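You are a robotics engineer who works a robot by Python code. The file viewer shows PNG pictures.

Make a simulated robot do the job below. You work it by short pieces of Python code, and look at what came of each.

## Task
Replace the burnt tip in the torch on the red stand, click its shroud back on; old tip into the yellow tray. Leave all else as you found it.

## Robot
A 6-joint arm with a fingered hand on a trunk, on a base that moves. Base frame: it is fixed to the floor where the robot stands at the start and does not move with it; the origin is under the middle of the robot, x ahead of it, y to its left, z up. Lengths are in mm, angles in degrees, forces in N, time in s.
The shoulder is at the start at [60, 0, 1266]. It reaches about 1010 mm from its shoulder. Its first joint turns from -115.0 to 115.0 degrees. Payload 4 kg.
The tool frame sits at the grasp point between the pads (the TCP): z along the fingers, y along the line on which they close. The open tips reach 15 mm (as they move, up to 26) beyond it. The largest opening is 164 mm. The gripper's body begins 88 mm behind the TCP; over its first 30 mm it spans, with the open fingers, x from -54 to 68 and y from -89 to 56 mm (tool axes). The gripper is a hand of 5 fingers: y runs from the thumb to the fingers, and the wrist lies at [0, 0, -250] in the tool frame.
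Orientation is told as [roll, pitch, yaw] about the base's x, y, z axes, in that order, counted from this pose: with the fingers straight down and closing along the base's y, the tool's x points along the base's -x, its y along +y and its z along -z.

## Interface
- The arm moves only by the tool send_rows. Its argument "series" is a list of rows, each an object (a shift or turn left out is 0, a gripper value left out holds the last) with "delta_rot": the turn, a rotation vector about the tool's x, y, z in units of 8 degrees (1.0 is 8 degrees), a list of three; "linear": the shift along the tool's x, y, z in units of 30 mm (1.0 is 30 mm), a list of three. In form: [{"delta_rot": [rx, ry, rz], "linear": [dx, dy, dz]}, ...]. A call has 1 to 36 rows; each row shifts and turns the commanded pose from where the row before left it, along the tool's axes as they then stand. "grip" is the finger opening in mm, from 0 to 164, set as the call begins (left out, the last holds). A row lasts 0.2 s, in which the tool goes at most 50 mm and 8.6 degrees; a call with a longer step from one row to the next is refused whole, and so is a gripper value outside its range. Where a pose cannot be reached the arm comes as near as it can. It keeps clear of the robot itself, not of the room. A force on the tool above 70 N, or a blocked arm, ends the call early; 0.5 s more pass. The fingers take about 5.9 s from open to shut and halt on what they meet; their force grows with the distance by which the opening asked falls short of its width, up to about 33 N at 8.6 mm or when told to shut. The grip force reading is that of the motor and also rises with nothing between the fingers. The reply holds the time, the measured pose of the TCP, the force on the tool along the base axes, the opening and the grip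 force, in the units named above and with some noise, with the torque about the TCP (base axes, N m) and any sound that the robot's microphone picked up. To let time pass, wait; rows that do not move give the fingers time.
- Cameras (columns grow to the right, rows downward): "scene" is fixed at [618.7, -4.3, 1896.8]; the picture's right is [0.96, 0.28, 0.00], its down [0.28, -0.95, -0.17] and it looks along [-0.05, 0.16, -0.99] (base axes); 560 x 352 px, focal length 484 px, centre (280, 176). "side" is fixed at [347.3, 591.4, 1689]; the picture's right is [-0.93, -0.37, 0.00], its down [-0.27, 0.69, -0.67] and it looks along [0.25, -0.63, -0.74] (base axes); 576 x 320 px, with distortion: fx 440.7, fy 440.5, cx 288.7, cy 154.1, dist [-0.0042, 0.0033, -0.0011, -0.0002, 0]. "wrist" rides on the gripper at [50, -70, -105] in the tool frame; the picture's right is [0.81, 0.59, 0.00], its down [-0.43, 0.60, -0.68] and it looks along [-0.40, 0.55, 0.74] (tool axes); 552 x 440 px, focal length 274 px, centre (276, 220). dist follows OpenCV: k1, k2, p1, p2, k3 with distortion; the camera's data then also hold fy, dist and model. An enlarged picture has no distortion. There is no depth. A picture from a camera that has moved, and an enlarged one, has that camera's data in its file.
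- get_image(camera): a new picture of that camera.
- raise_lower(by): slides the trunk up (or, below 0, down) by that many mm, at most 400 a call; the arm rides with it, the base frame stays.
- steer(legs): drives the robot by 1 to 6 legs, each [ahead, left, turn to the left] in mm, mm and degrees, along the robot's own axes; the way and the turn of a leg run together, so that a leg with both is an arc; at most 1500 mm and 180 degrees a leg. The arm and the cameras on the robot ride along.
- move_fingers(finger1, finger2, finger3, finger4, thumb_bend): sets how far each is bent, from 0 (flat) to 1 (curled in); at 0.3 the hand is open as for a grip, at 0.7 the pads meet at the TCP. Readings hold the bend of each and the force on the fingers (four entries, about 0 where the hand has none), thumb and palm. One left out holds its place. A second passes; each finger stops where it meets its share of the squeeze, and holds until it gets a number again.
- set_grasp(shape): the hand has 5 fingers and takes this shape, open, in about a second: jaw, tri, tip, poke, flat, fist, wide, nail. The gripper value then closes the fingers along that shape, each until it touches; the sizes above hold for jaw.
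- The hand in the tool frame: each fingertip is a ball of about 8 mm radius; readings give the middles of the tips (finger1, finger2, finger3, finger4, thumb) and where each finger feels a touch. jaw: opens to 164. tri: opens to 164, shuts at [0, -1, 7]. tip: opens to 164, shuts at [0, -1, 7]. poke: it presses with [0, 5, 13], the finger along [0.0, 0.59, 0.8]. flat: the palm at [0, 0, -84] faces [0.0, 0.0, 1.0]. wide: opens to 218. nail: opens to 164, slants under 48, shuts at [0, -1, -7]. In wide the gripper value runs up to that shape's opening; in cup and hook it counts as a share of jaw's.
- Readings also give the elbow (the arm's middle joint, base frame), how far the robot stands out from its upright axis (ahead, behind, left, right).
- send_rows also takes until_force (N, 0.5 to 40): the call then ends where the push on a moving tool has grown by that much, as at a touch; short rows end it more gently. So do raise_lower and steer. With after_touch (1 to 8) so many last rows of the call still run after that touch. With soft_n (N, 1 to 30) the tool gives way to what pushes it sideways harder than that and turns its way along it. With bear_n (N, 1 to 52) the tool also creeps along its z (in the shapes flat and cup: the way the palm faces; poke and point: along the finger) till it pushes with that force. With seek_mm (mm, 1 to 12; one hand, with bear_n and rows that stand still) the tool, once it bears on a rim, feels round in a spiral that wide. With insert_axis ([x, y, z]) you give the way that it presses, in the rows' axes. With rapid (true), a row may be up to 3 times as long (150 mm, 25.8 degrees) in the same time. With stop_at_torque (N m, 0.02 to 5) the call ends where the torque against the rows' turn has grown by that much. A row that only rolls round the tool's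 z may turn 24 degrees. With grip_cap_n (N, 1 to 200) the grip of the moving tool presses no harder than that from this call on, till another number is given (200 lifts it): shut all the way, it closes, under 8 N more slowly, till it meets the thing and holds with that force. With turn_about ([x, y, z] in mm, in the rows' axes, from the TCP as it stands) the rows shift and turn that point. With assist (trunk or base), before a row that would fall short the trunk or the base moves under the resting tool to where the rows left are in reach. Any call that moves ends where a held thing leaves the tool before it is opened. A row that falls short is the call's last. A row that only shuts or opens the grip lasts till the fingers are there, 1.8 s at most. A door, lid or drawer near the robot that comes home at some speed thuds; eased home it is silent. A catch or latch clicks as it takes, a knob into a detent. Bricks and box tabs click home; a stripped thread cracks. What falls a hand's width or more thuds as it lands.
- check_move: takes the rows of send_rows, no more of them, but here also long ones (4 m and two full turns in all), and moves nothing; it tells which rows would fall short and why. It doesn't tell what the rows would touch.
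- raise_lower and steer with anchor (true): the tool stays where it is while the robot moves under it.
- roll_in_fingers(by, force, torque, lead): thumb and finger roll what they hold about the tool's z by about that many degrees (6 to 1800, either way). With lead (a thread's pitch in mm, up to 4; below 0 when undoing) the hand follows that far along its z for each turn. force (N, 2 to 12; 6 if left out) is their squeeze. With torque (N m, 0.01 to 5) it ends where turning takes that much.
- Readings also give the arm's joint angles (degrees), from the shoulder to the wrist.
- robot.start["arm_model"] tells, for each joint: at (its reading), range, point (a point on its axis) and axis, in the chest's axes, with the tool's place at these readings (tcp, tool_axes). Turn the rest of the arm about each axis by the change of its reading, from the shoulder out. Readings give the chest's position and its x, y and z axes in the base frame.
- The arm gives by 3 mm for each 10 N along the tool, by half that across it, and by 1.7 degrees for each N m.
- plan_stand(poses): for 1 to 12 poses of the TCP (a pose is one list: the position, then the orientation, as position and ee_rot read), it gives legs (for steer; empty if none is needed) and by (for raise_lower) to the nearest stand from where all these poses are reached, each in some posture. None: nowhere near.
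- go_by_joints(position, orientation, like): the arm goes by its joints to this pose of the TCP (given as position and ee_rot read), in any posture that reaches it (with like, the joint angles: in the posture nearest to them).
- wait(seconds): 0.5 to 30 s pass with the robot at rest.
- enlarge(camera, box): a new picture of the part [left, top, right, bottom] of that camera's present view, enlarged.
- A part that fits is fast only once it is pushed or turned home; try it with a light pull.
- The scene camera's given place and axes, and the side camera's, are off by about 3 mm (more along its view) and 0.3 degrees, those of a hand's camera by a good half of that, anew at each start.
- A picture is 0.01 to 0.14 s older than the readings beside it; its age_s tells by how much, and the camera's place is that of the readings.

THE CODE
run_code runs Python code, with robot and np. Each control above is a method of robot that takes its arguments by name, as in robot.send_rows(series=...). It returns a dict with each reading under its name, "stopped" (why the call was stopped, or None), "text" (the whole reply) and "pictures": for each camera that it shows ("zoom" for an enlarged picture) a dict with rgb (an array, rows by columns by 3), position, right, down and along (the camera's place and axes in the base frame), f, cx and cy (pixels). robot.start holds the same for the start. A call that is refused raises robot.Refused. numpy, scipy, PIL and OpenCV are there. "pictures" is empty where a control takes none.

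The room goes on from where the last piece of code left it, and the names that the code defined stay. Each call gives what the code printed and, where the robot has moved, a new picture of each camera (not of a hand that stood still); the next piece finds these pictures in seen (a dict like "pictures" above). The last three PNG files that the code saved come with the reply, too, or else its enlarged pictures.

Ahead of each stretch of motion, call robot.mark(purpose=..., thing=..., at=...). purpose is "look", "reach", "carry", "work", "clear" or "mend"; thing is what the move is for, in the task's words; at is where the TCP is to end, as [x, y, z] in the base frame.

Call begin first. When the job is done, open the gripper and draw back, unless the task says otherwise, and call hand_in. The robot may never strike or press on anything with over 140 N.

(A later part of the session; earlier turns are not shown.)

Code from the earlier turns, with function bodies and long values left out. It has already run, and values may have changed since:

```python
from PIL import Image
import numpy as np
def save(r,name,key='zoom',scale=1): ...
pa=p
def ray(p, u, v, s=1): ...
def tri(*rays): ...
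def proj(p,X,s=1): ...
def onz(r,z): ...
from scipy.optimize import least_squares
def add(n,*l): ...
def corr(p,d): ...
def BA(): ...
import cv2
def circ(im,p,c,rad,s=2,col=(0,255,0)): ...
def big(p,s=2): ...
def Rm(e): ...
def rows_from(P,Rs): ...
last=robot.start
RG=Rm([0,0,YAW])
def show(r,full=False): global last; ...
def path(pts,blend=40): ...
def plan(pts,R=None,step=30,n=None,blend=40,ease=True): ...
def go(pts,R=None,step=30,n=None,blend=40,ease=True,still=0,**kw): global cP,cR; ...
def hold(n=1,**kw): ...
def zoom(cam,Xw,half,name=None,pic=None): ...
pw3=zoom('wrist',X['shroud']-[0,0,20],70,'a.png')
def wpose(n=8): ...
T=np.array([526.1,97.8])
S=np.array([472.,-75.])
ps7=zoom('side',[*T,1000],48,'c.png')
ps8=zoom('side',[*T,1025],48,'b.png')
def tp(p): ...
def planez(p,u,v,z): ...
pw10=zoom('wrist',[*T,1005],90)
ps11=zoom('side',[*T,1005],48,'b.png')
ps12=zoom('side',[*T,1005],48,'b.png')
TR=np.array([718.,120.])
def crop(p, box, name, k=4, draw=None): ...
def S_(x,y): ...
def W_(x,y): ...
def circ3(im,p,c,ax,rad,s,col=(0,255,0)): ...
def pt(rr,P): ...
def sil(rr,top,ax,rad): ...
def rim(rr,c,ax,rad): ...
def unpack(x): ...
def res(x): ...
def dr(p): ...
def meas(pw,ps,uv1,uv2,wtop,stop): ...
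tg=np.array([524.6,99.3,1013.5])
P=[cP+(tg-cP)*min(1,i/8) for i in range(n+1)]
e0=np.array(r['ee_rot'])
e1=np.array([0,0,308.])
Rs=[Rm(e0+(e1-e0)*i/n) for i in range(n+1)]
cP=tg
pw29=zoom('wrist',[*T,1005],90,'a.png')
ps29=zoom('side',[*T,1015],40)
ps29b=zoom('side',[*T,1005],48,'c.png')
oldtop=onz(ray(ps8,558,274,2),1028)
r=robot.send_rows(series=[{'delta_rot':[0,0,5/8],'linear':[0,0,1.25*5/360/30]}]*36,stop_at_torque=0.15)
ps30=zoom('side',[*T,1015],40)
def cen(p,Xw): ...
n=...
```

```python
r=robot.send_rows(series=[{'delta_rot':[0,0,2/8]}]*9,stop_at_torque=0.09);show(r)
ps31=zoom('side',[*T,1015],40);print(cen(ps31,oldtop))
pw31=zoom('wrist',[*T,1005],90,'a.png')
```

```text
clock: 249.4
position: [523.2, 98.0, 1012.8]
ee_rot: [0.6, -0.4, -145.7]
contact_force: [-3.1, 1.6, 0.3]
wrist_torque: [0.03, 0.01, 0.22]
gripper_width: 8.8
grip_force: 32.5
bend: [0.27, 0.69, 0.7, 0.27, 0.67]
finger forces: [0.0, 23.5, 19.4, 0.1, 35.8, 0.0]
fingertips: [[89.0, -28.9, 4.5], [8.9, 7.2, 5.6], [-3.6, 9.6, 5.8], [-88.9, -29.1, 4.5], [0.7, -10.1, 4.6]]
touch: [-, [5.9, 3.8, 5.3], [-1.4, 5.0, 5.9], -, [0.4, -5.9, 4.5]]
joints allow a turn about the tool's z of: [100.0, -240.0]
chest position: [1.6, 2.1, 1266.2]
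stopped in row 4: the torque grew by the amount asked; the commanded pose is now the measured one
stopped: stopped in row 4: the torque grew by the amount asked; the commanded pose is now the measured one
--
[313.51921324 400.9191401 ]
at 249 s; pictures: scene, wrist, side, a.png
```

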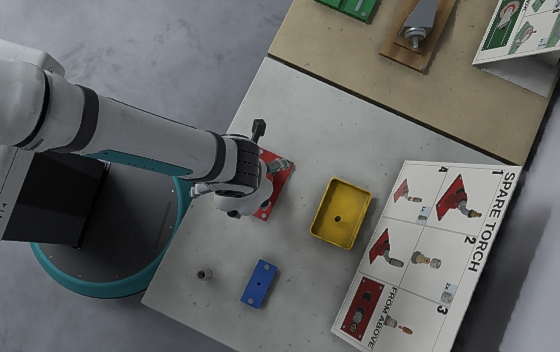

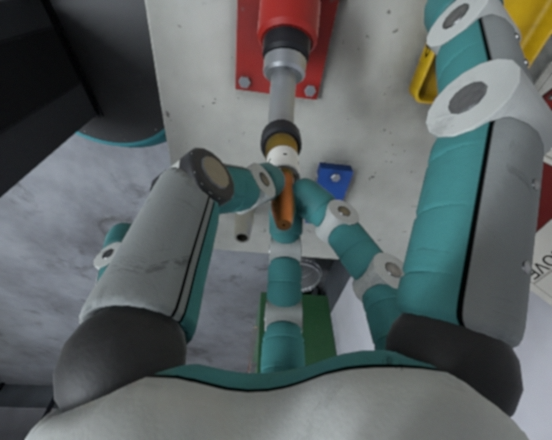

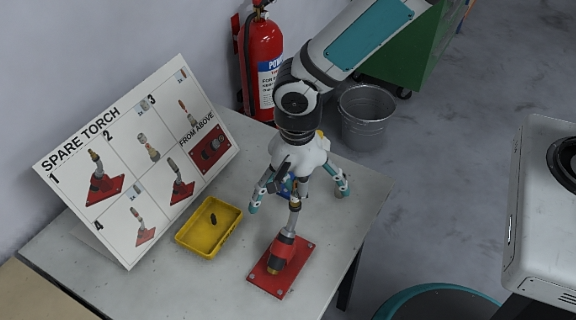

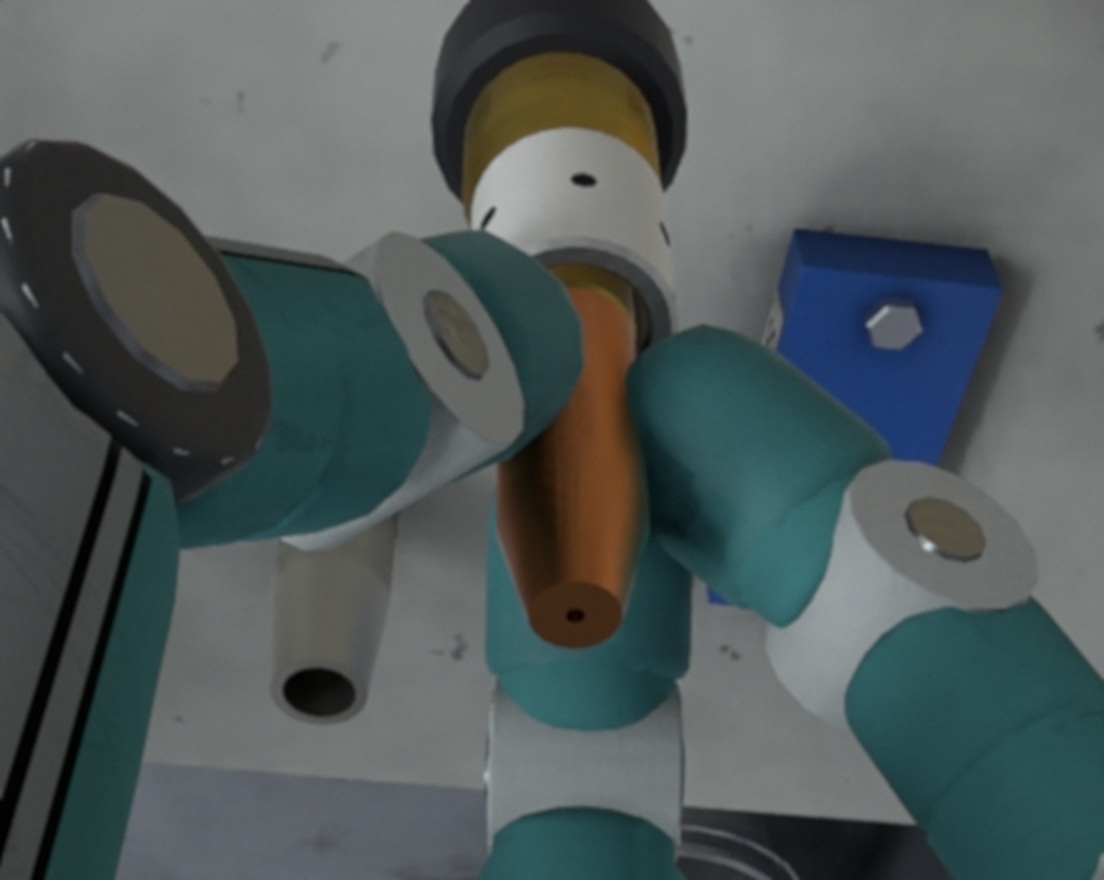

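```python
cP=np.array(r['position'],float);cR=Rm(r['ee_rot'])
robot.mark(purpose='clear',thing='new tip',at=[cP[0],cP[1],1075])
r=hold(1,grip=26)
r=go([[cP[0],cP[1],1075]],n=4,grip=50)
robot.mark(purpose='reach',thing='shroud',at=[*S,834])
r=robot.set_grasp(shape='jaw');show(r)
cP=np.array(r['position'],float);cR=Rm(r['ee_rot'])
r=go([[S[0],S[1]-1,1075],[S[0],S[1]-1,900]],R=Rm([-0.15,-0.1,-51.9]),n=18,blend=55,grip=50);cR=RG
pw32=zoom('wrist',[*S,850],70,'a.png')
ps32=zoom('side',[*S,865],48,'b.png')
```

```text
clock: 250.9
position: [523.5, 97.7, 1012.9]
ee_rot: [0.7, -0.4, -146.2]
contact_force: [0.0, -0.2, 0.1]
mean force: [-0.74, 0.21, 0.36]
wrist_torque: [0.0, -0.02, -0.02]
gripper_width: 26.3
grip_force: 0.1
bend: [0.03, 0.64, 0.64, 0.08, 0.63]
finger forces: [0.0, 0.0, 0.1, 0.0, 0.0, 0.1]
fingertips: [[111.0, -36.0, -9.0], [13.7, 16.9, 5.8], [-12.6, 15.9, 6.7], [-109.9, -35.9, -9.4], [0.9, -20.8, 5.6]]
joints allow a turn about the tool's z of: [100.0, -240.0]
chest position: [1.9, 1.9, 1266.2]
stopped: None
--
clock: 252.1
position: [523.7, 98.7, 1076.2]
ee_rot: [0.6, -0.3, -146.2]
contact_force: [-0.2, 1.3, 0.1]
wrist_torque: [-0.02, -0.01, -0.01]
gripper_width: 50.0
grip_force: 0.1
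bend: [0.0, 0.58, 0.58, 0.0, 0.57]
finger forces: [0.1, 0.0, 0.1, 0.1, 0.0, 0.0]
fingertips: [[113.1, -36.9, -11.0], [19.0, 25.0, 6.1], [-19.3, 25.8, 6.8], [-112.5, -36.6, -11.0], [0.3, -32.3, 5.9]]
joints allow a turn about the tool's z of: [100.0, -240.0]
chest position: [1.5, 1.9, 1266.2]
stopped: None
--
clock: 253.0
position: [524.1, 98.7, 1075.7]
ee_rot: [0.6, -0.4, -146.1]
contact_force: [0.0, -0.8, -0.8]
wrist_torque: [0.01, 0.0, 0.0]
gripper_width: 160.5
grip_force: 0.0
bend: [0.29, 0.31, 0.31, 0.29, 0.31]
finger forces: [0.1, 0.1, 0.1, 0.1, 0.1, 0.0]
fingertips: [[87.5, -28.3, 5.9], [51.4, 71.9, 6.8], [-52.4, 72.0, 7.1], [-86.8, -28.2, 7.3], [0.0, -89.8, 7.2]]
chest position: [1.7, 1.9, 1266.2]
stopped: None
--
clock: 257.0
position: [472.0, -75.0, 899.8]
ee_rot: [-0.2, 0.1, -52.1]
contact_force: [0.4, -1.1, 0.6]
wrist_torque: [-0.01, 0.0, -0.03]
gripper_width: 51.1
grip_force: 0.1
bend: [0.58, 0.58, 0.58, 0.58, 0.57]
finger forces: [0.0, 0.0, 0.0, 0.0, 0.0, 0.1]
fingertips: [[31.1, -9.5, 6.5], [18.2, 26.3, 6.0], [-19.4, 25.5, 6.2], [-30.6, -10.8, 7.1], [0.1, -33.6, 5.7]]
joints allow a turn about the tool's z of: [220.0, -120.0]
chest position: [1.8, 0.5, 1265.8]
stopped: None
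--
at 257 s; pictures: scene, wrist, side, a.png, b.png
```

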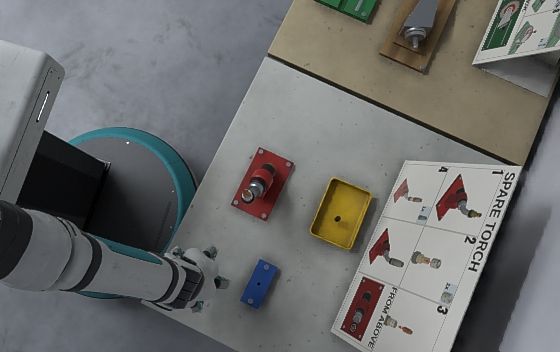

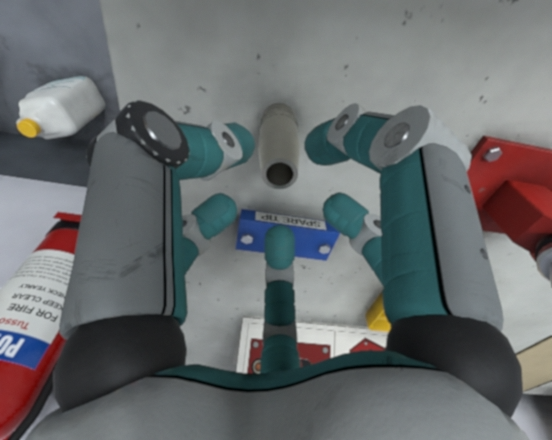

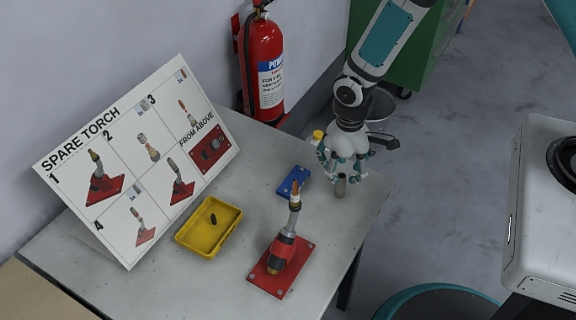

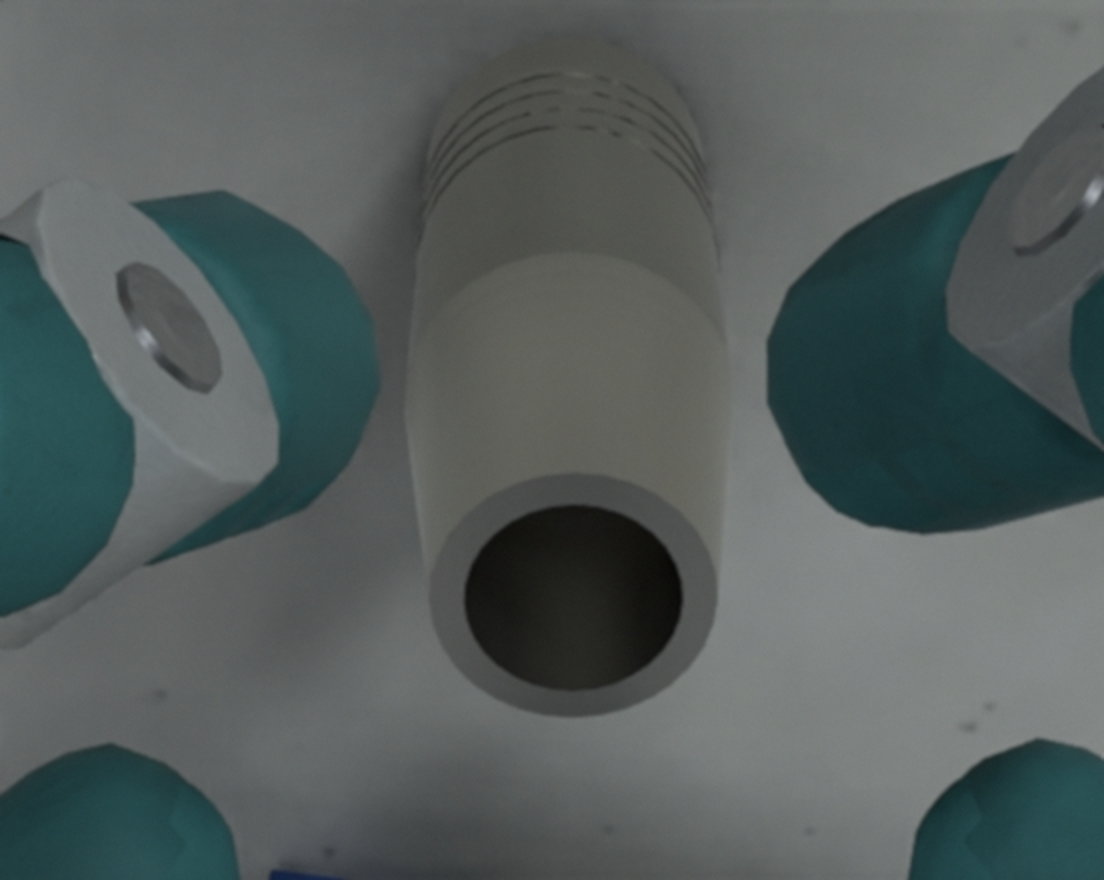

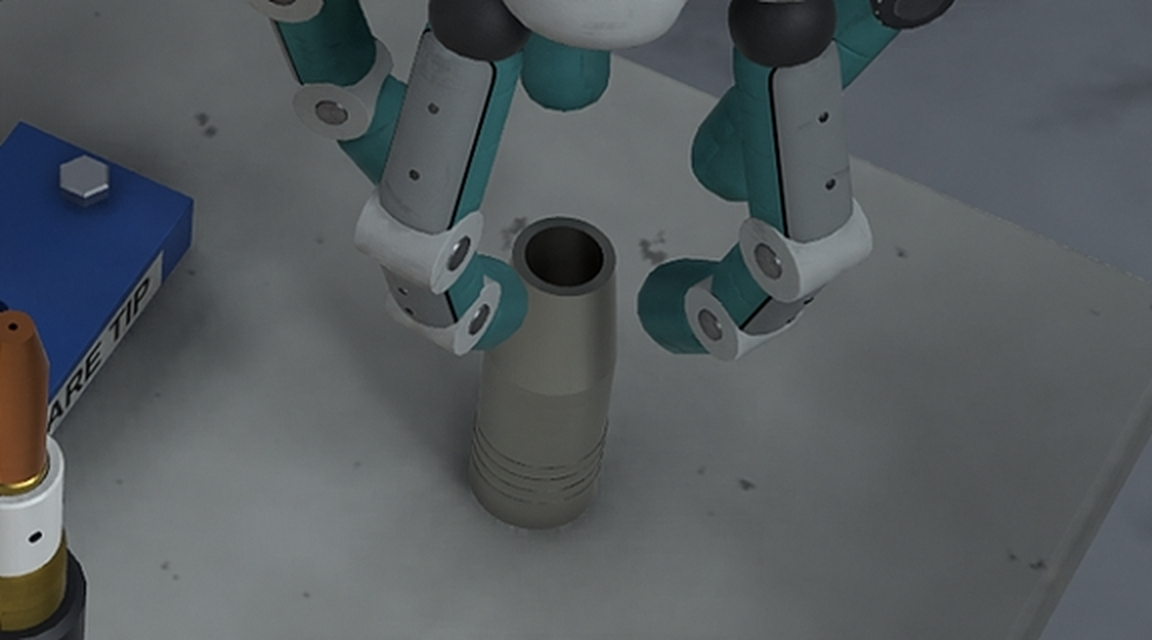

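```python
a=RG@planez(pw32,573,593,-39.5+66);b=RG@planez(pw3,608,573,-39.5+74);print(a,b)
d=np.clip((a-b)[:2]+[0.9,0.7],-1.5,1.5);print(d)
r=go([cP+[d[0],d[1],-65.5]],n=6,grip=38)
r=hold(4,grip=17)
pw33=zoom('wrist',[*S,840],100,'a.png')
ps33=zoom('side',[*S,835],48,'b.png')
```

```text
[ -0.93011466   2.02586144 -26.5       ] [ -2.02951831   2.89598198 -34.5       ]
[ 1.5        -0.17012054]
clock: 258.6
position: [472.9, -77.6, 834.5]
ee_rot: [-0.1, 0.0, -52.1]
contact_force: [-0.6, 0.1, -1.2]
wrist_torque: [-0.01, 0.0, 0.01]
gripper_width: 38.2
grip_force: 0.1
bend: [0.61, 0.61, 0.61, 0.61, 0.61]
finger forces: [0.2, 0.0, 0.0, 0.1, 0.0, 0.1]
fingertips: [[24.3, -7.6, 6.1], [15.8, 21.7, 6.5], [-15.3, 21.2, 6.9], [-25.6, -8.6, 5.5], [0.3, -27.4, 7.4]]
joints allow a turn about the tool's z of: [220.0, -120.0]
chest position: [1.9, 0.5, 1265.8]
stopped: None
--
clock: 260.2
position: [473.0, -77.6, 834.5]
ee_rot: [-0.1, -0.1, -52.1]
contact_force: [0.0, 0.1, 0.6]
mean force: [-0.04, 0.18, 0.11]
wrist_torque: [-0.01, -0.01, 0.0]
gripper_width: 25.1
grip_force: 22.0
bend: [0.66, 0.65, 0.66, 0.66, 0.64]
finger forces: [19.4, 18.3, 18.9, 18.4, 17.8, 0.0]
fingertips: [[16.8, -6.0, 5.0], [10.7, 15.2, 5.7], [-10.0, 15.0, 5.2], [-17.4, -6.5, 5.4], [-0.5, -17.2, 4.6]]
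touch: [[13.2, -4.4, 5.5], [8.0, 11.6, 6.2], [-8.0, 10.6, 5.6], [-12.0, -3.2, 5.7], [-0.8, -13.3, 5.9]]
joints allow a turn about the tool's z of: [220.0, -120.0]
chest position: [1.9, 0.5, 1265.7]
stopped: None
--
at 260 s; pictures: scene, wrist, side, a.png, b.png
```

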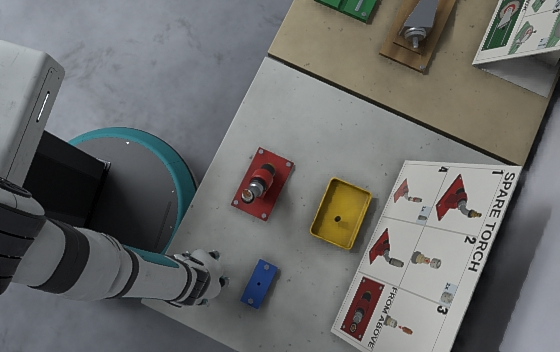

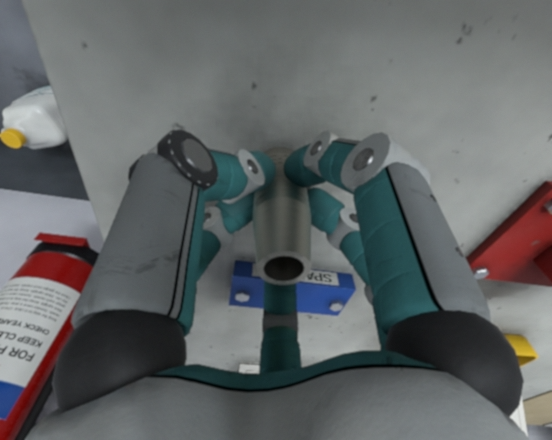

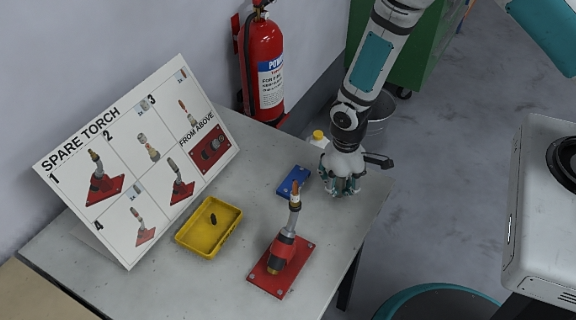

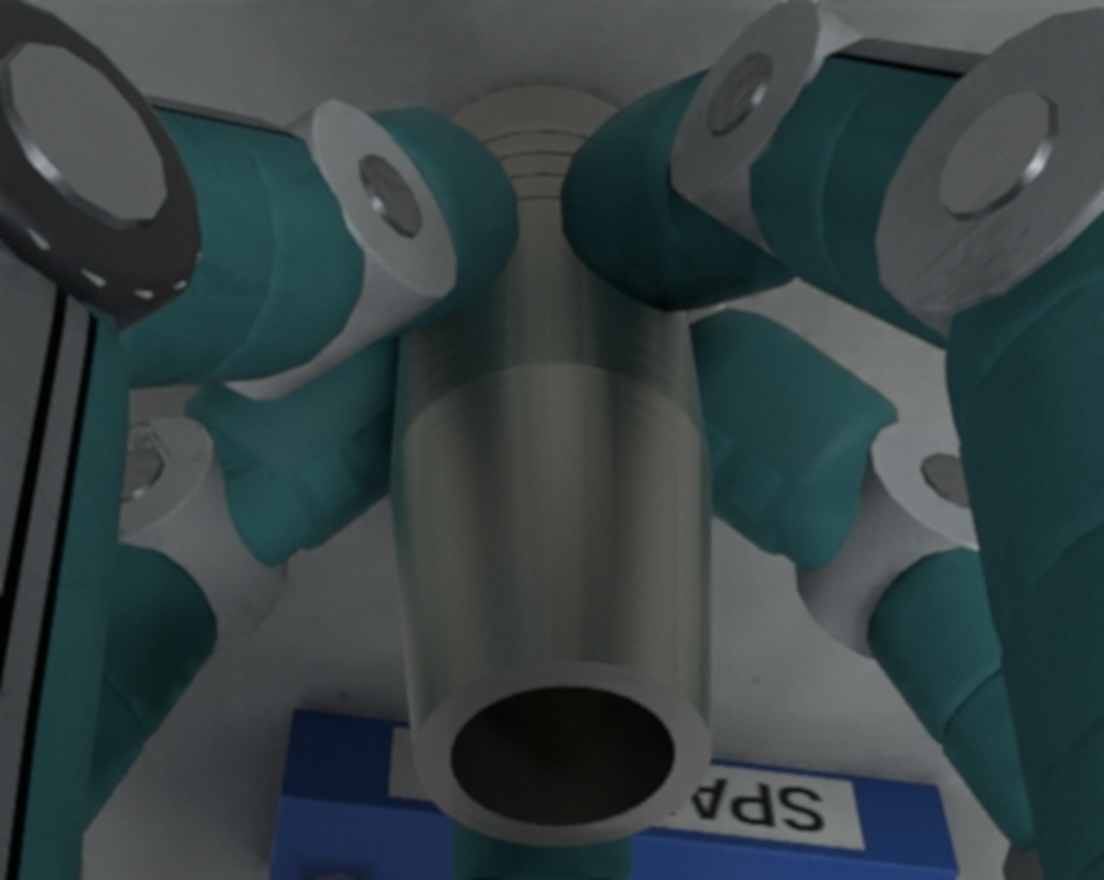

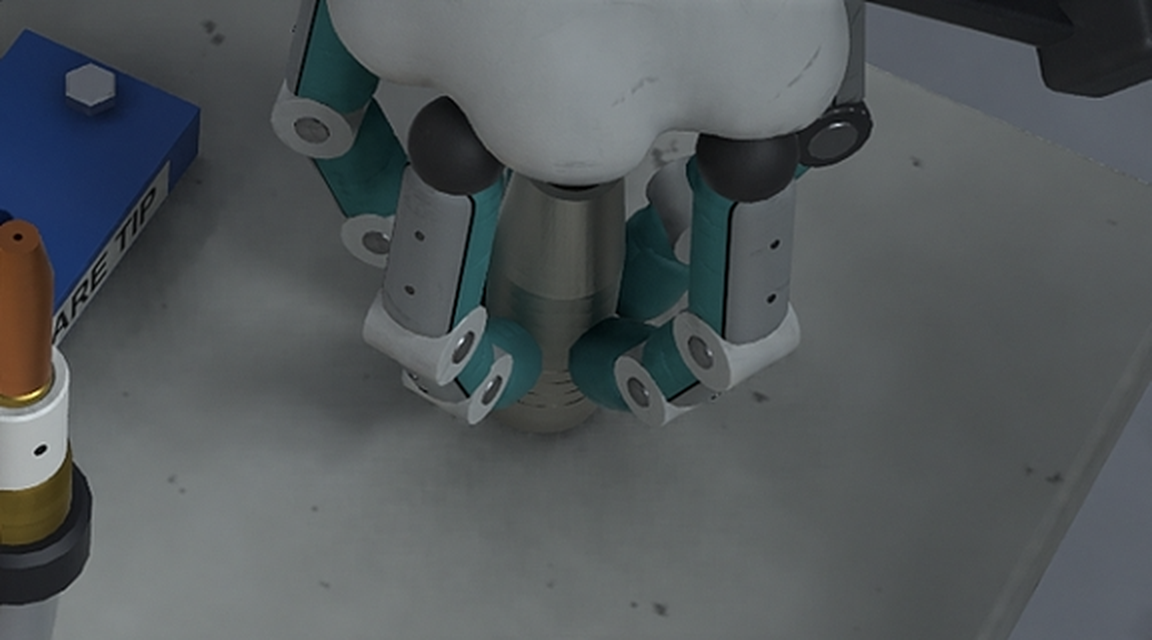

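```python
cP=np.array([473.0,-77.0,834.5])
robot.mark(purpose='carry',thing='shroud',at=[525.5,98.6,996])
r=go([[cP[0],cP[1],1125],[525.3,98.8,1130],[525.3,98.8,1078]],n=18,blend=45)
r=go([[525.3,98.8,1042]],n=6,ease=False,until_force=4)
pw34=zoom('wrist',[*T,1025],100,'a.png')
ps34=zoom('side',[*T,1020],56,'b.png')
```

```text
clock: 264.3
position: [523.7, 99.2, 1077.0]
ee_rot: [-0.1, -0.1, -52.1]
contact_force: [-0.1, -0.8, -1.2]
wrist_torque: [-0.02, -0.01, -0.02]
gripper_width: 25.3
grip_force: 32.5
bend: [0.66, 0.66, 0.66, 0.66, 0.64]
finger forces: [28.2, 28.7, 27.8, 28.3, 26.2, 0.0]
fingertips: [[16.8, -6.0, 5.0], [11.2, 14.9, 4.8], [-10.0, 15.0, 5.2], [-16.2, -5.1, 6.2], [-0.5, -17.2, 4.6]]
touch: [[13.3, -4.0, 5.0], [8.8, 10.4, 5.1], [-8.7, 10.9, 4.2], [-13.2, -2.8, 5.2], [0.1, -12.1, 4.3]]
joints allow a turn about the tool's z of: [190.0, -140.0]
chest position: [2.0, 1.8, 1266.8]
stopped: None
--
clock: 266.1
position: [525.1, 100.4, 1041.2]
ee_rot: [-0.1, -0.1, -52.1]
contact_force: [0.1, -0.8, -1.2]
wrist_torque: [-0.03, 0.01, -0.02]
gripper_width: 25.3
grip_force: 32.1
bend: [0.66, 0.66, 0.66, 0.66, 0.64]
finger forces: [28.7, 29.2, 28.2, 27.5, 26.1, 0.0]
fingertips: [[16.8, -6.0, 5.0], [11.2, 14.9, 4.8], [-10.0, 15.0, 5.2], [-16.0, -5.5, 5.0], [-0.5, -17.2, 4.6]]
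touch: [[12.0, -3.3, 5.3], [9.4, 11.0, 5.2], [-7.9, 10.5, 4.8], [-12.7, -3.1, 4.5], [-0.2, -12.0, 4.8]]
joints allow a turn about the tool's z of: [190.0, -140.0]
chest position: [2.2, 1.9, 1266.8]
stopped: None
--
at 266 s; pictures: scene, wrist, side, a.png, b.png
```

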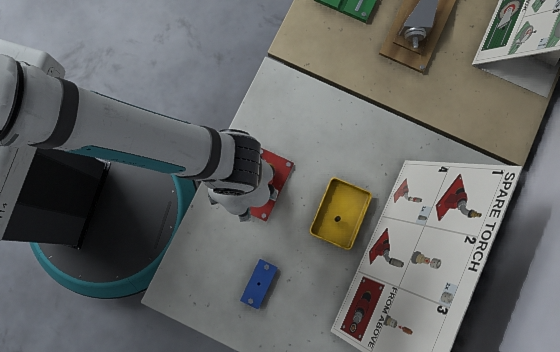

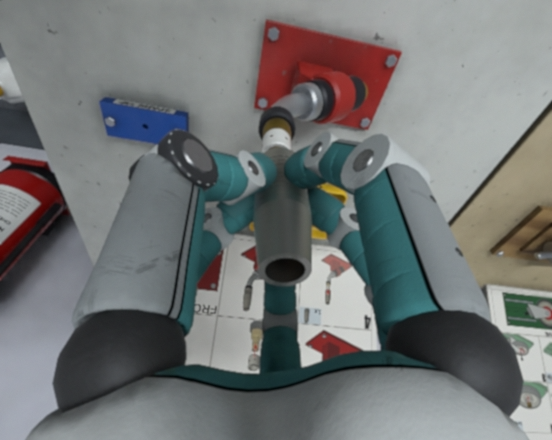

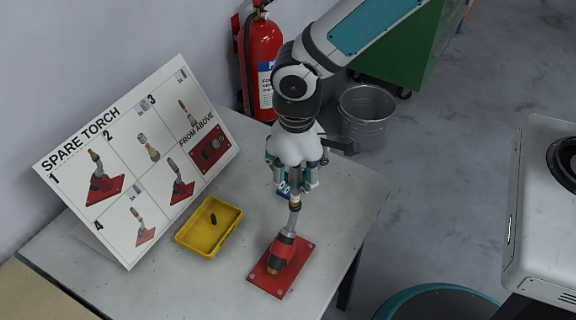

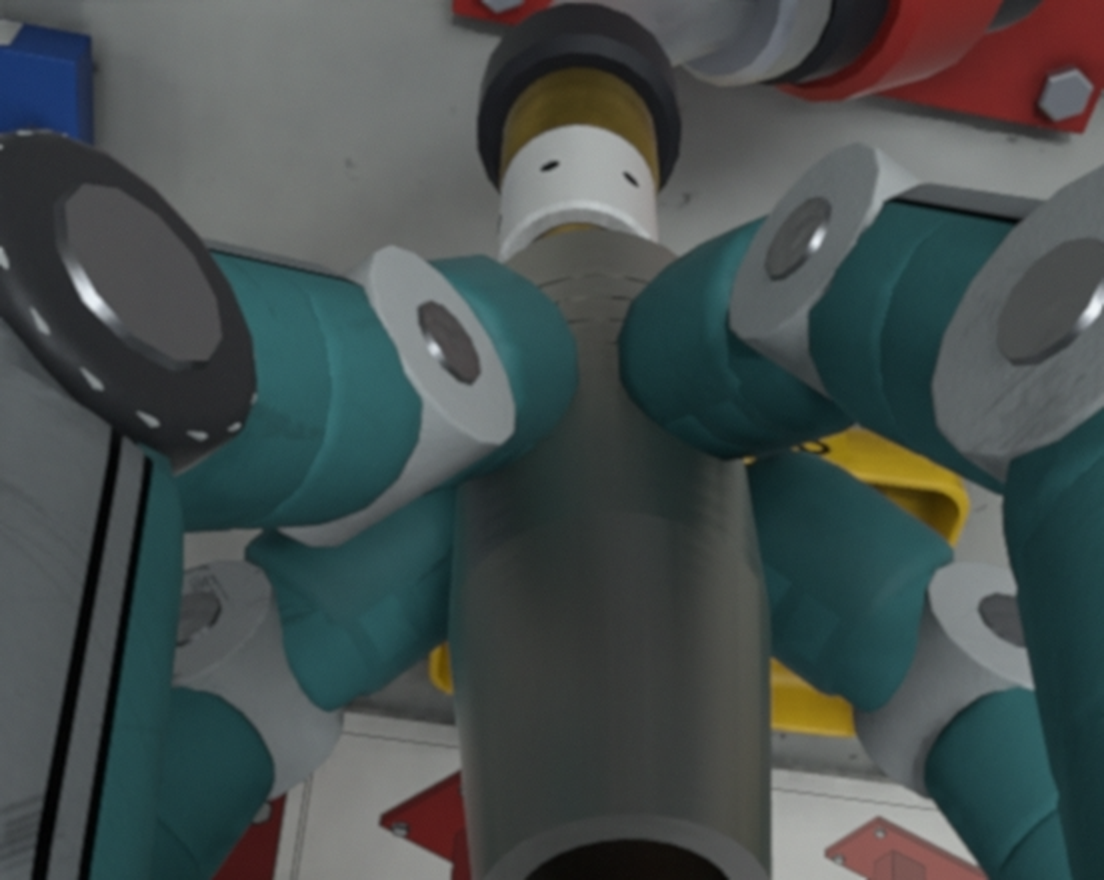

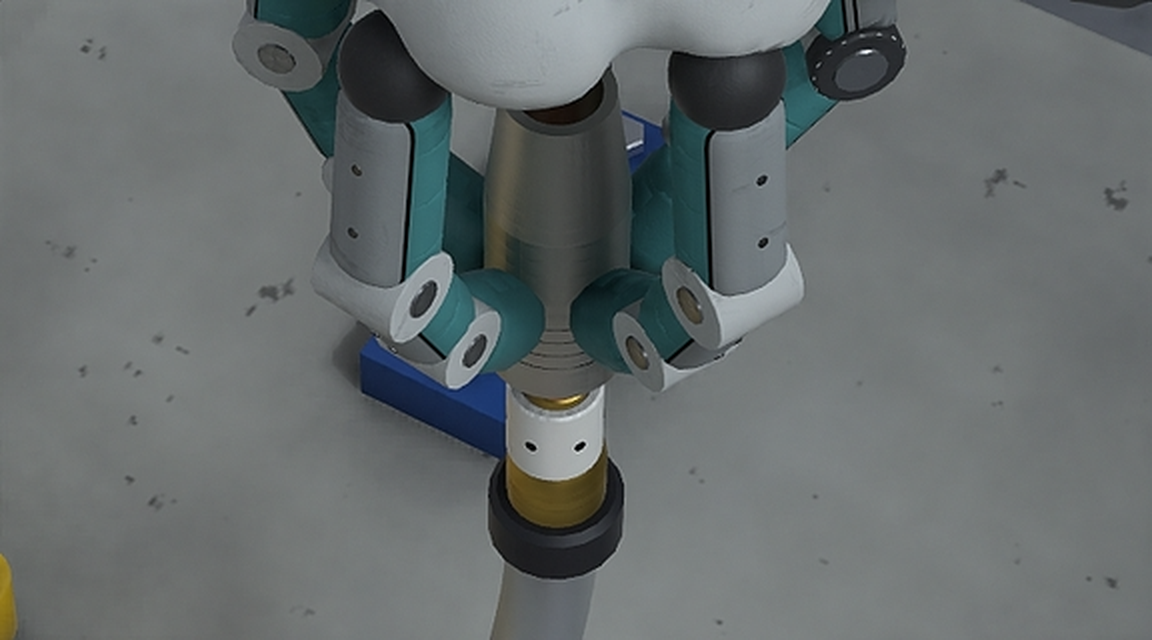

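```python
Q=cP[:2]+[0.2,-1.3]
r=go([[*Q,1037],[*Q,994]],n=12,ease=False,blend=0.5,until_force=5)
pw35=zoom('wrist',[*T,cP[2]-12],100,'a.png')
ps35=zoom('side',[*T,985],50,'b.png')
```

```text
clock: 268.9
position: [525.6, 97.4, 993.6]
ee_rot: [0.1, 0.1, -52.0]
contact_force: [0.0, 1.8, 0.2]
wrist_torque: [0.01, 0.0, -0.01]
gripper_width: 25.6
grip_force: 31.9
bend: [0.66, 0.66, 0.66, 0.66, 0.64]
finger forces: [29.5, 30.4, 28.0, 28.7, 26.7, 0.1]
fingertips: [[17.3, -4.8, 4.5], [11.2, 14.9, 4.8], [-10.0, 13.8, 4.5], [-17.4, -5.1, 5.4], [-0.5, -17.2, 4.6]]
touch: [[13.1, -3.6, 4.3], [8.6, 10.5, 4.3], [-8.0, 10.8, 4.9], [-13.2, -3.4, 4.9], [-0.1, -12.8, 5.0]]
joints allow a turn about the tool's z of: [200.0, -140.0]
chest position: [2.0, 2.0, 1266.8]
stopped: None
--
at 269 s; pictures: scene, wrist, side, a.png, b.png
```

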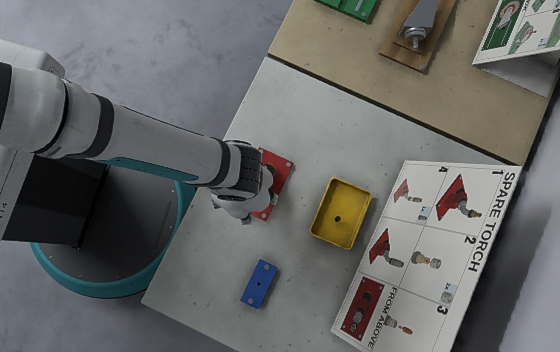

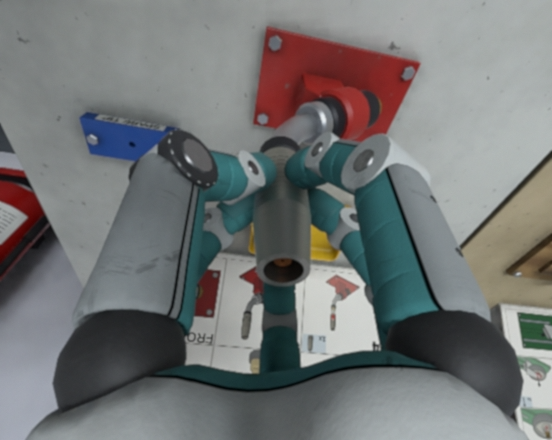

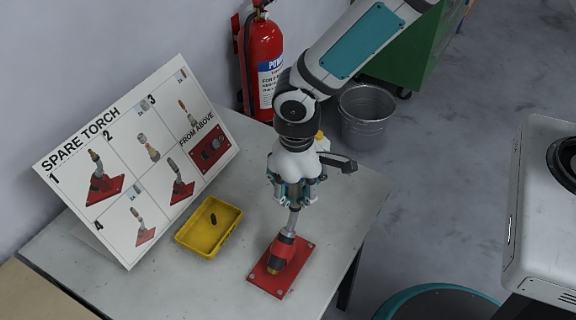

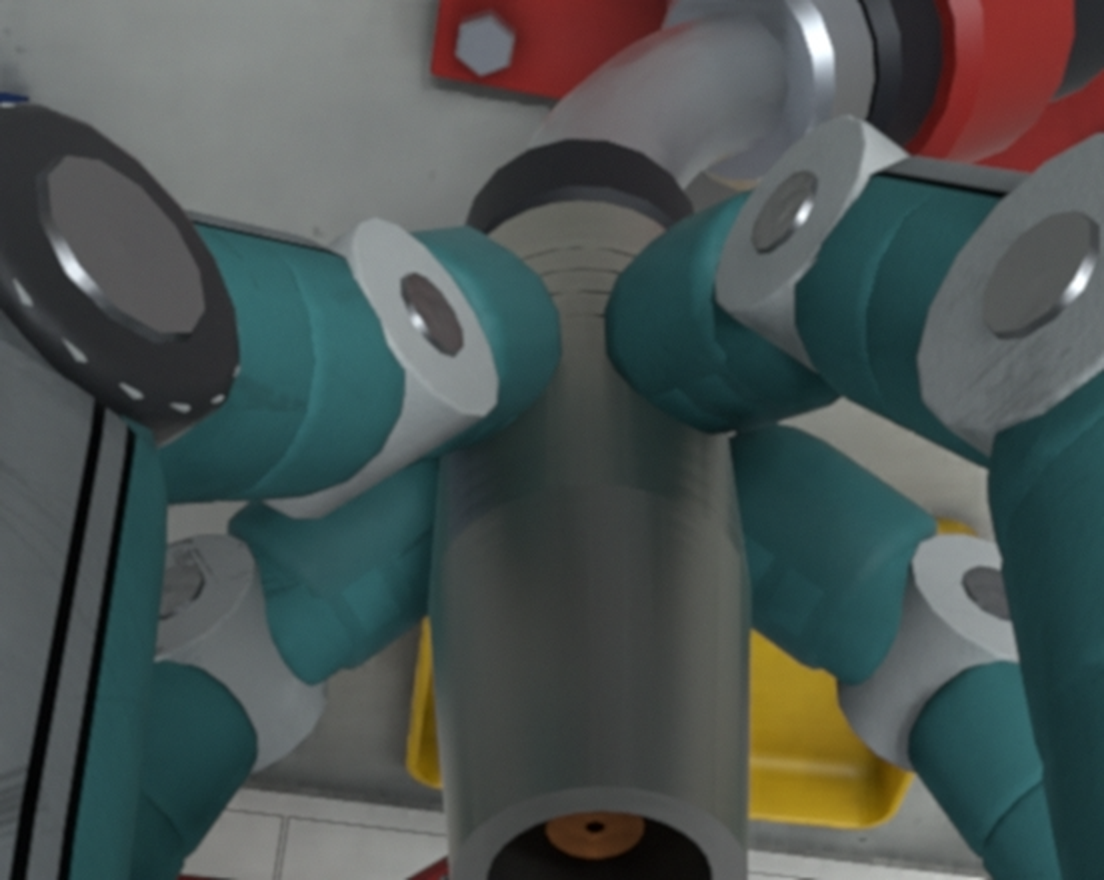

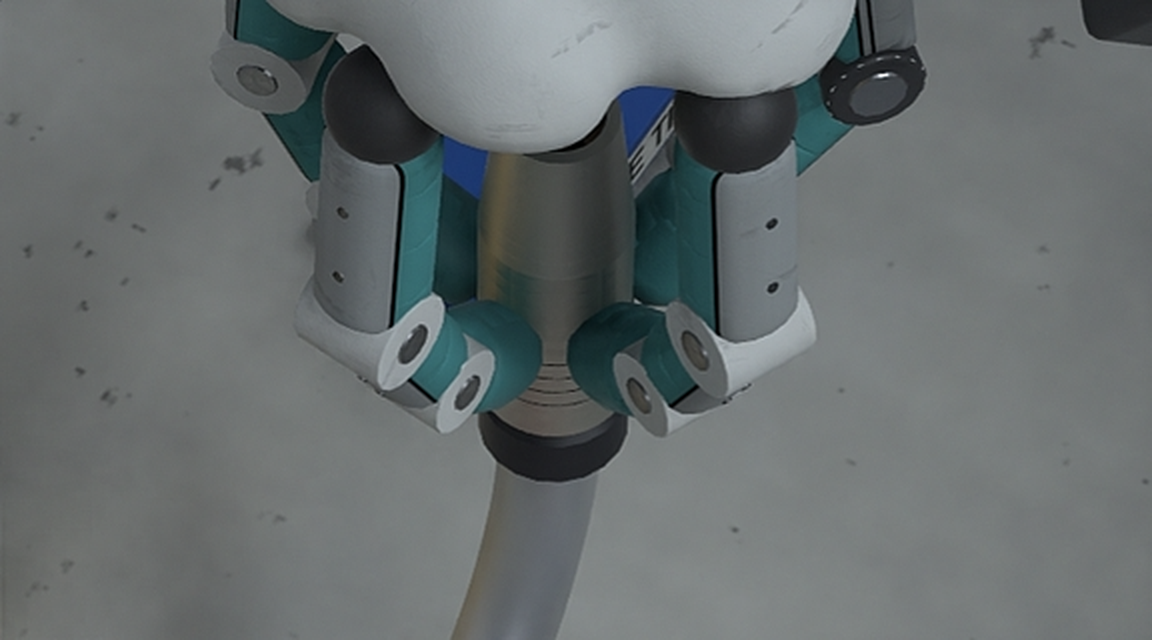

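```python
robot.mark(purpose='work',thing='shroud',at=[*Q,992])
r=go([[Q[0],Q[1]+0.2,982]],n=8,ease=False,until_force=28)
pw36=zoom('wrist',[*T,995],100,'a.png')
ps36=zoom('side',[*T,985],50,'b.png')
```

```text
clock: 270.8
position: [524.1, 98.8, 991.4]
ee_rot: [0.3, 0.0, -52.2]
contact_force: [-2.1, 1.7, 24.4]
wrist_torque: [0.03, 0.04, -0.05]
gripper_width: 26.1
grip_force: 32.6
bend: [0.66, 0.66, 0.66, 0.66, 0.64]
finger forces: [32.5, 32.5, 32.3, 31.0, 33.3, 0.1]
fingertips: [[15.6, -5.9, 4.9], [9.9, 15.4, 5.1], [-10.5, 14.6, 4.7], [-15.6, -5.8, 5.1], [-0.1, -16.9, 4.1]]
touch: [[12.4, -3.7, 5.0], [7.2, 10.7, 4.9], [-8.7, 10.9, 4.8], [-13.3, -3.0, 4.8], [0.1, -11.9, 4.4]]
joints allow a turn about the tool's z of: [200.0, -140.0]
chest position: [-1.3, 2.1, 1266.3]
heard: snap
stopped: None
--
at 271 s; pictures: scene, wrist, side, a.png, b.png
```

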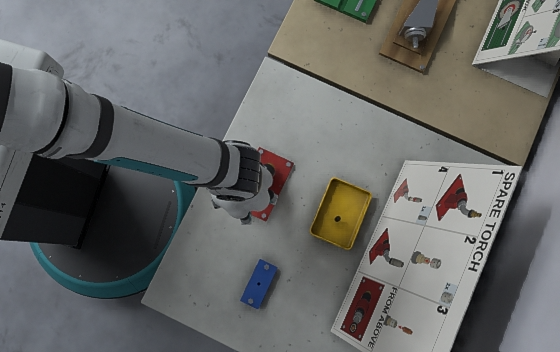

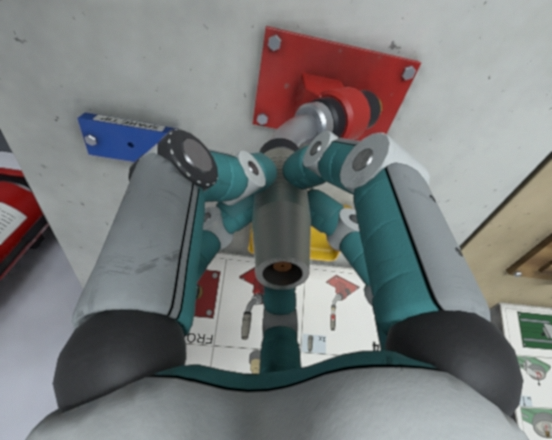

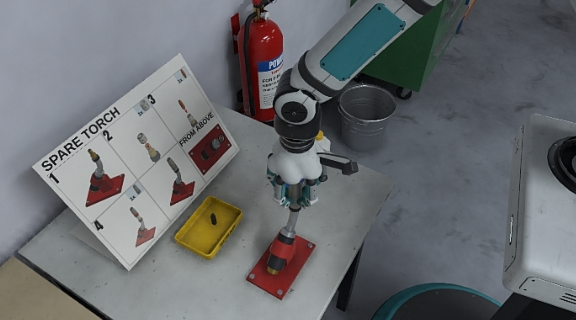

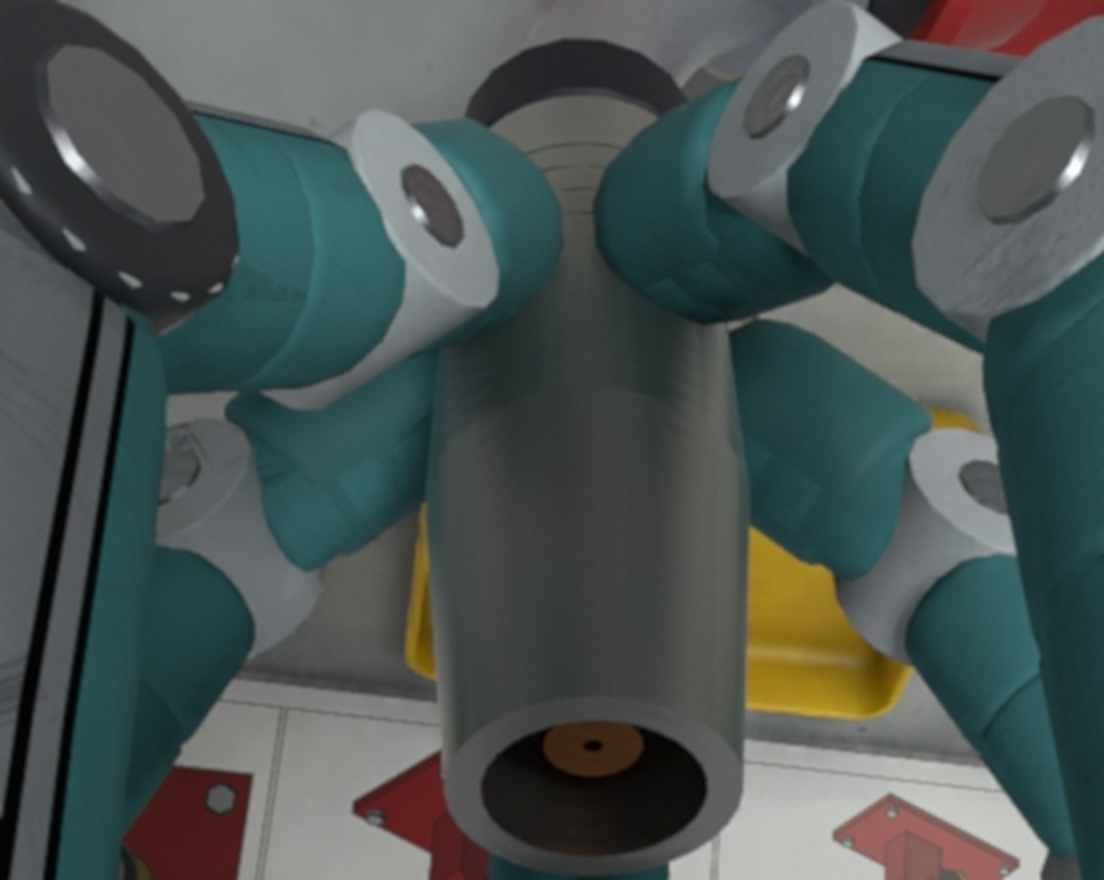

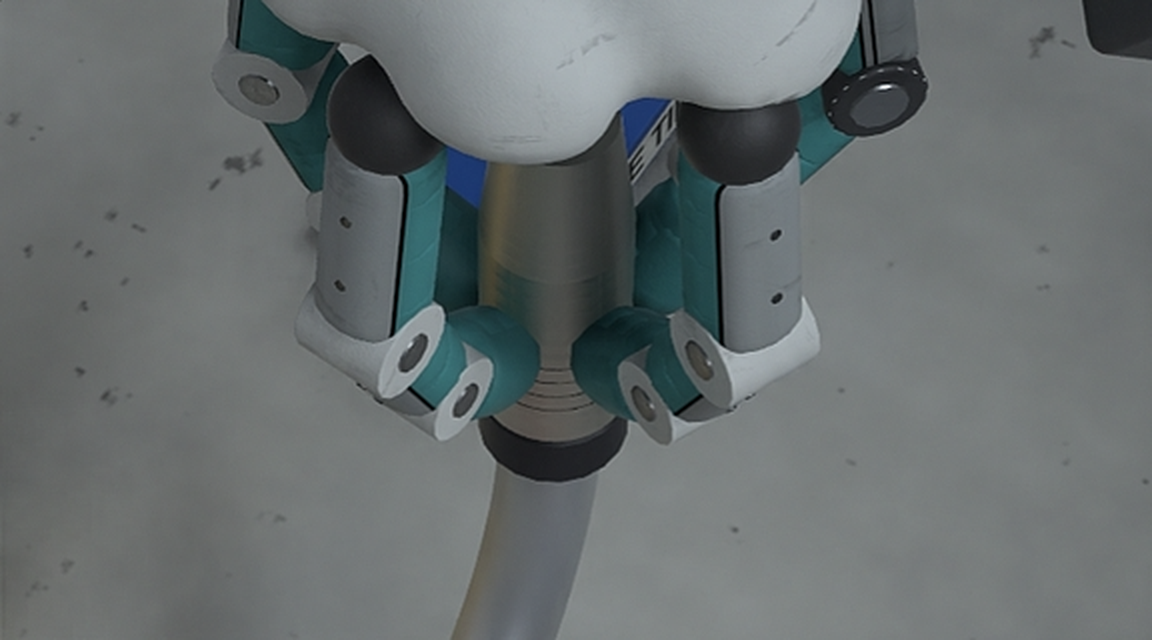

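```python
robot.mark(purpose='work',thing='shroud',at=[*Q,993])
r=go([[cP[0],cP[1],994.8]],n=5,still=3)
ps37=zoom('side',[*T,985],50,'b.png')
```

```text
clock: 272.4
position: [524.7, 98.6, 994.0]
ee_rot: [0.0, 0.1, -52.2]
contact_force: [3.0, 3.2, -9.0]
mean force: [2.04, 2.6, -8.12]
wrist_torque: [0.03, -0.01, -0.04]
gripper_width: 26.1
grip_force: 32.9
bend: [0.66, 0.66, 0.66, 0.66, 0.64]
finger forces: [29.9, 31.5, 31.8, 29.2, 29.0, 0.0]
fingertips: [[15.6, -5.9, 4.9], [9.9, 15.4, 5.1], [-10.5, 14.6, 4.7], [-15.6, -5.8, 5.1], [-0.1, -16.9, 4.1]]
touch: [[11.4, -4.5, 5.5], [8.6, 11.8, 5.0], [-7.6, 10.8, 5.2], [-12.8, -2.8, 5.1], [0.7, -11.9, 4.2]]
joints allow a turn about the tool's z of: [200.0, -140.0]
chest position: [2.8, 0.8, 1266.3]
stopped: None
--
at 272 s; pictures: scene, wrist, side, b.png
```

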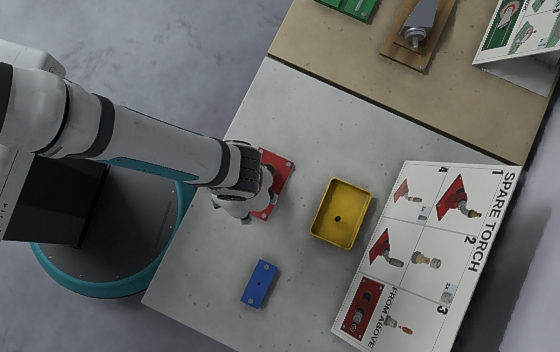

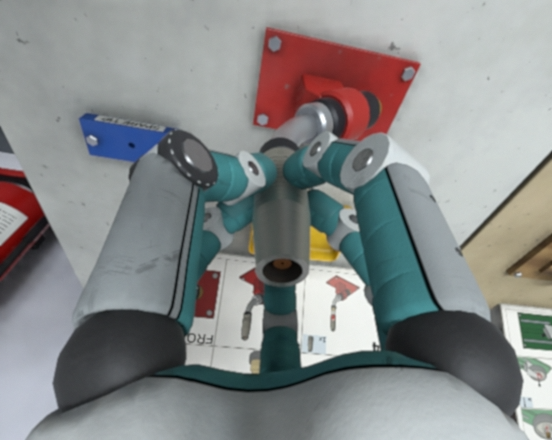

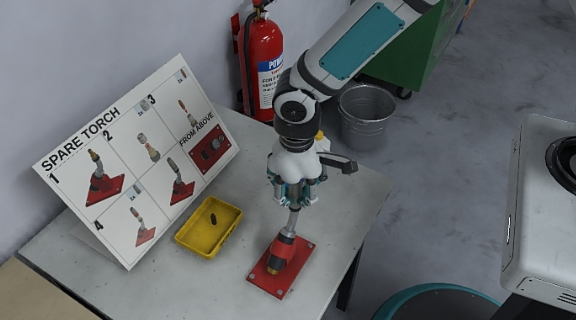

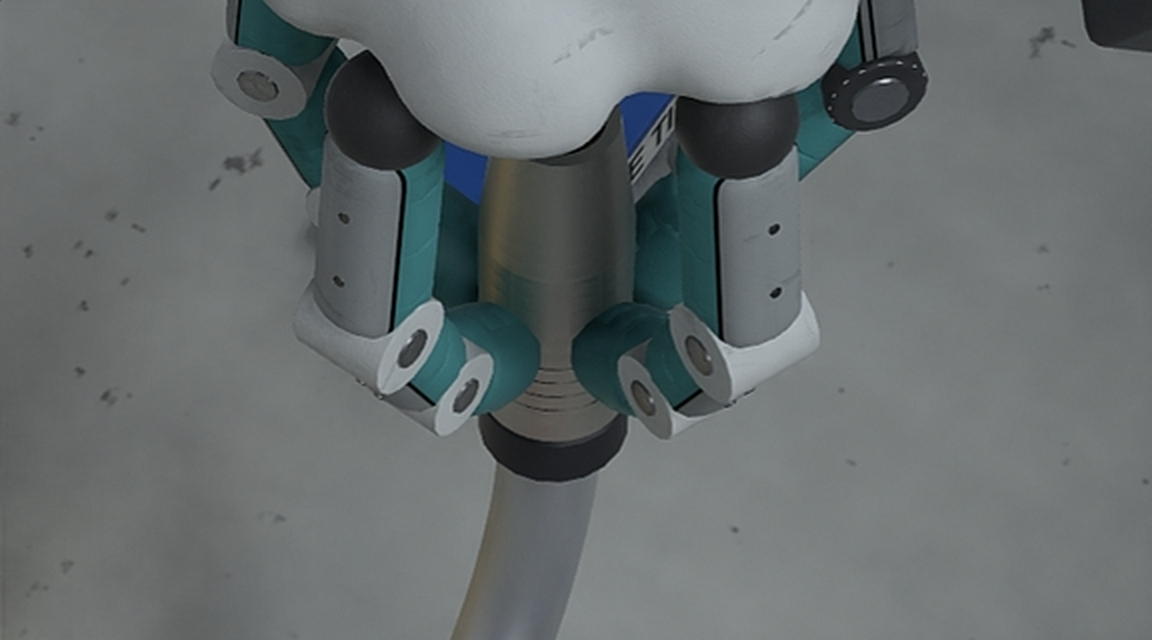

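```python
robot.mark(purpose='clear',thing='shroud',at=[470,0,1160])
r=hold(1,grip=55)
r=go([[cP[0],cP[1],1130],[470,0,1160]],n=10,blend=50,grip=110)
p=zoom('side',[*T,1000],48,'a.png')
p=zoom('scene',[630,100,820],125,'b.png')
p=zoom('side',[*TR,810],60,'c.png')
```

```text
clock: 274.6
position: [525.0, 98.3, 993.7]
ee_rot: [-0.2, 0.0, -52.0]
contact_force: [0.1, 1.0, -0.1]
mean force: [-0.1, 0.97, 0.59]
wrist_torque: [0.01, 0.0, 0.01]
gripper_width: 55.7
grip_force: 0.1
bend: [0.57, 0.57, 0.57, 0.57, 0.57]
finger forces: [0.1, 0.0, 0.0, 0.0, 0.0, 0.0]
fingertips: [[32.8, -10.5, 5.7], [21.1, 28.7, 6.0], [-20.4, 28.2, 6.4], [-33.8, -11.2, 6.3], [0.7, -35.8, 5.8]]
joints allow a turn about the tool's z of: [200.0, -140.0]
chest position: [1.1, 0.7, 1266.8]
stopped: None
--
clock: 277.6
position: [469.4, 1.8, 1159.6]
ee_rot: [-0.2, 0.0, -52.0]
contact_force: [-0.5, 0.7, 0.9]
wrist_torque: [-0.03, -0.01, 0.04]
gripper_width: 108.4
grip_force: 0.2
bend: [0.43, 0.43, 0.44, 0.43, 0.44]
finger forces: [0.1, 0.0, 0.0, 0.0, 0.1, 0.1]
fingertips: [[59.2, -19.1, 6.2], [37.5, 49.7, 6.9], [-37.3, 49.1, 5.5], [-59.9, -19.0, 7.2], [-0.7, -63.0, 5.3]]
joints allow a turn about the tool's z of: [210.0, -130.0]
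chest position: [0.8, 2.4, 1266.4]
stopped: None
--
at 278 s; pictures: scene, wrist, side, a.png, b.png, c.png
```

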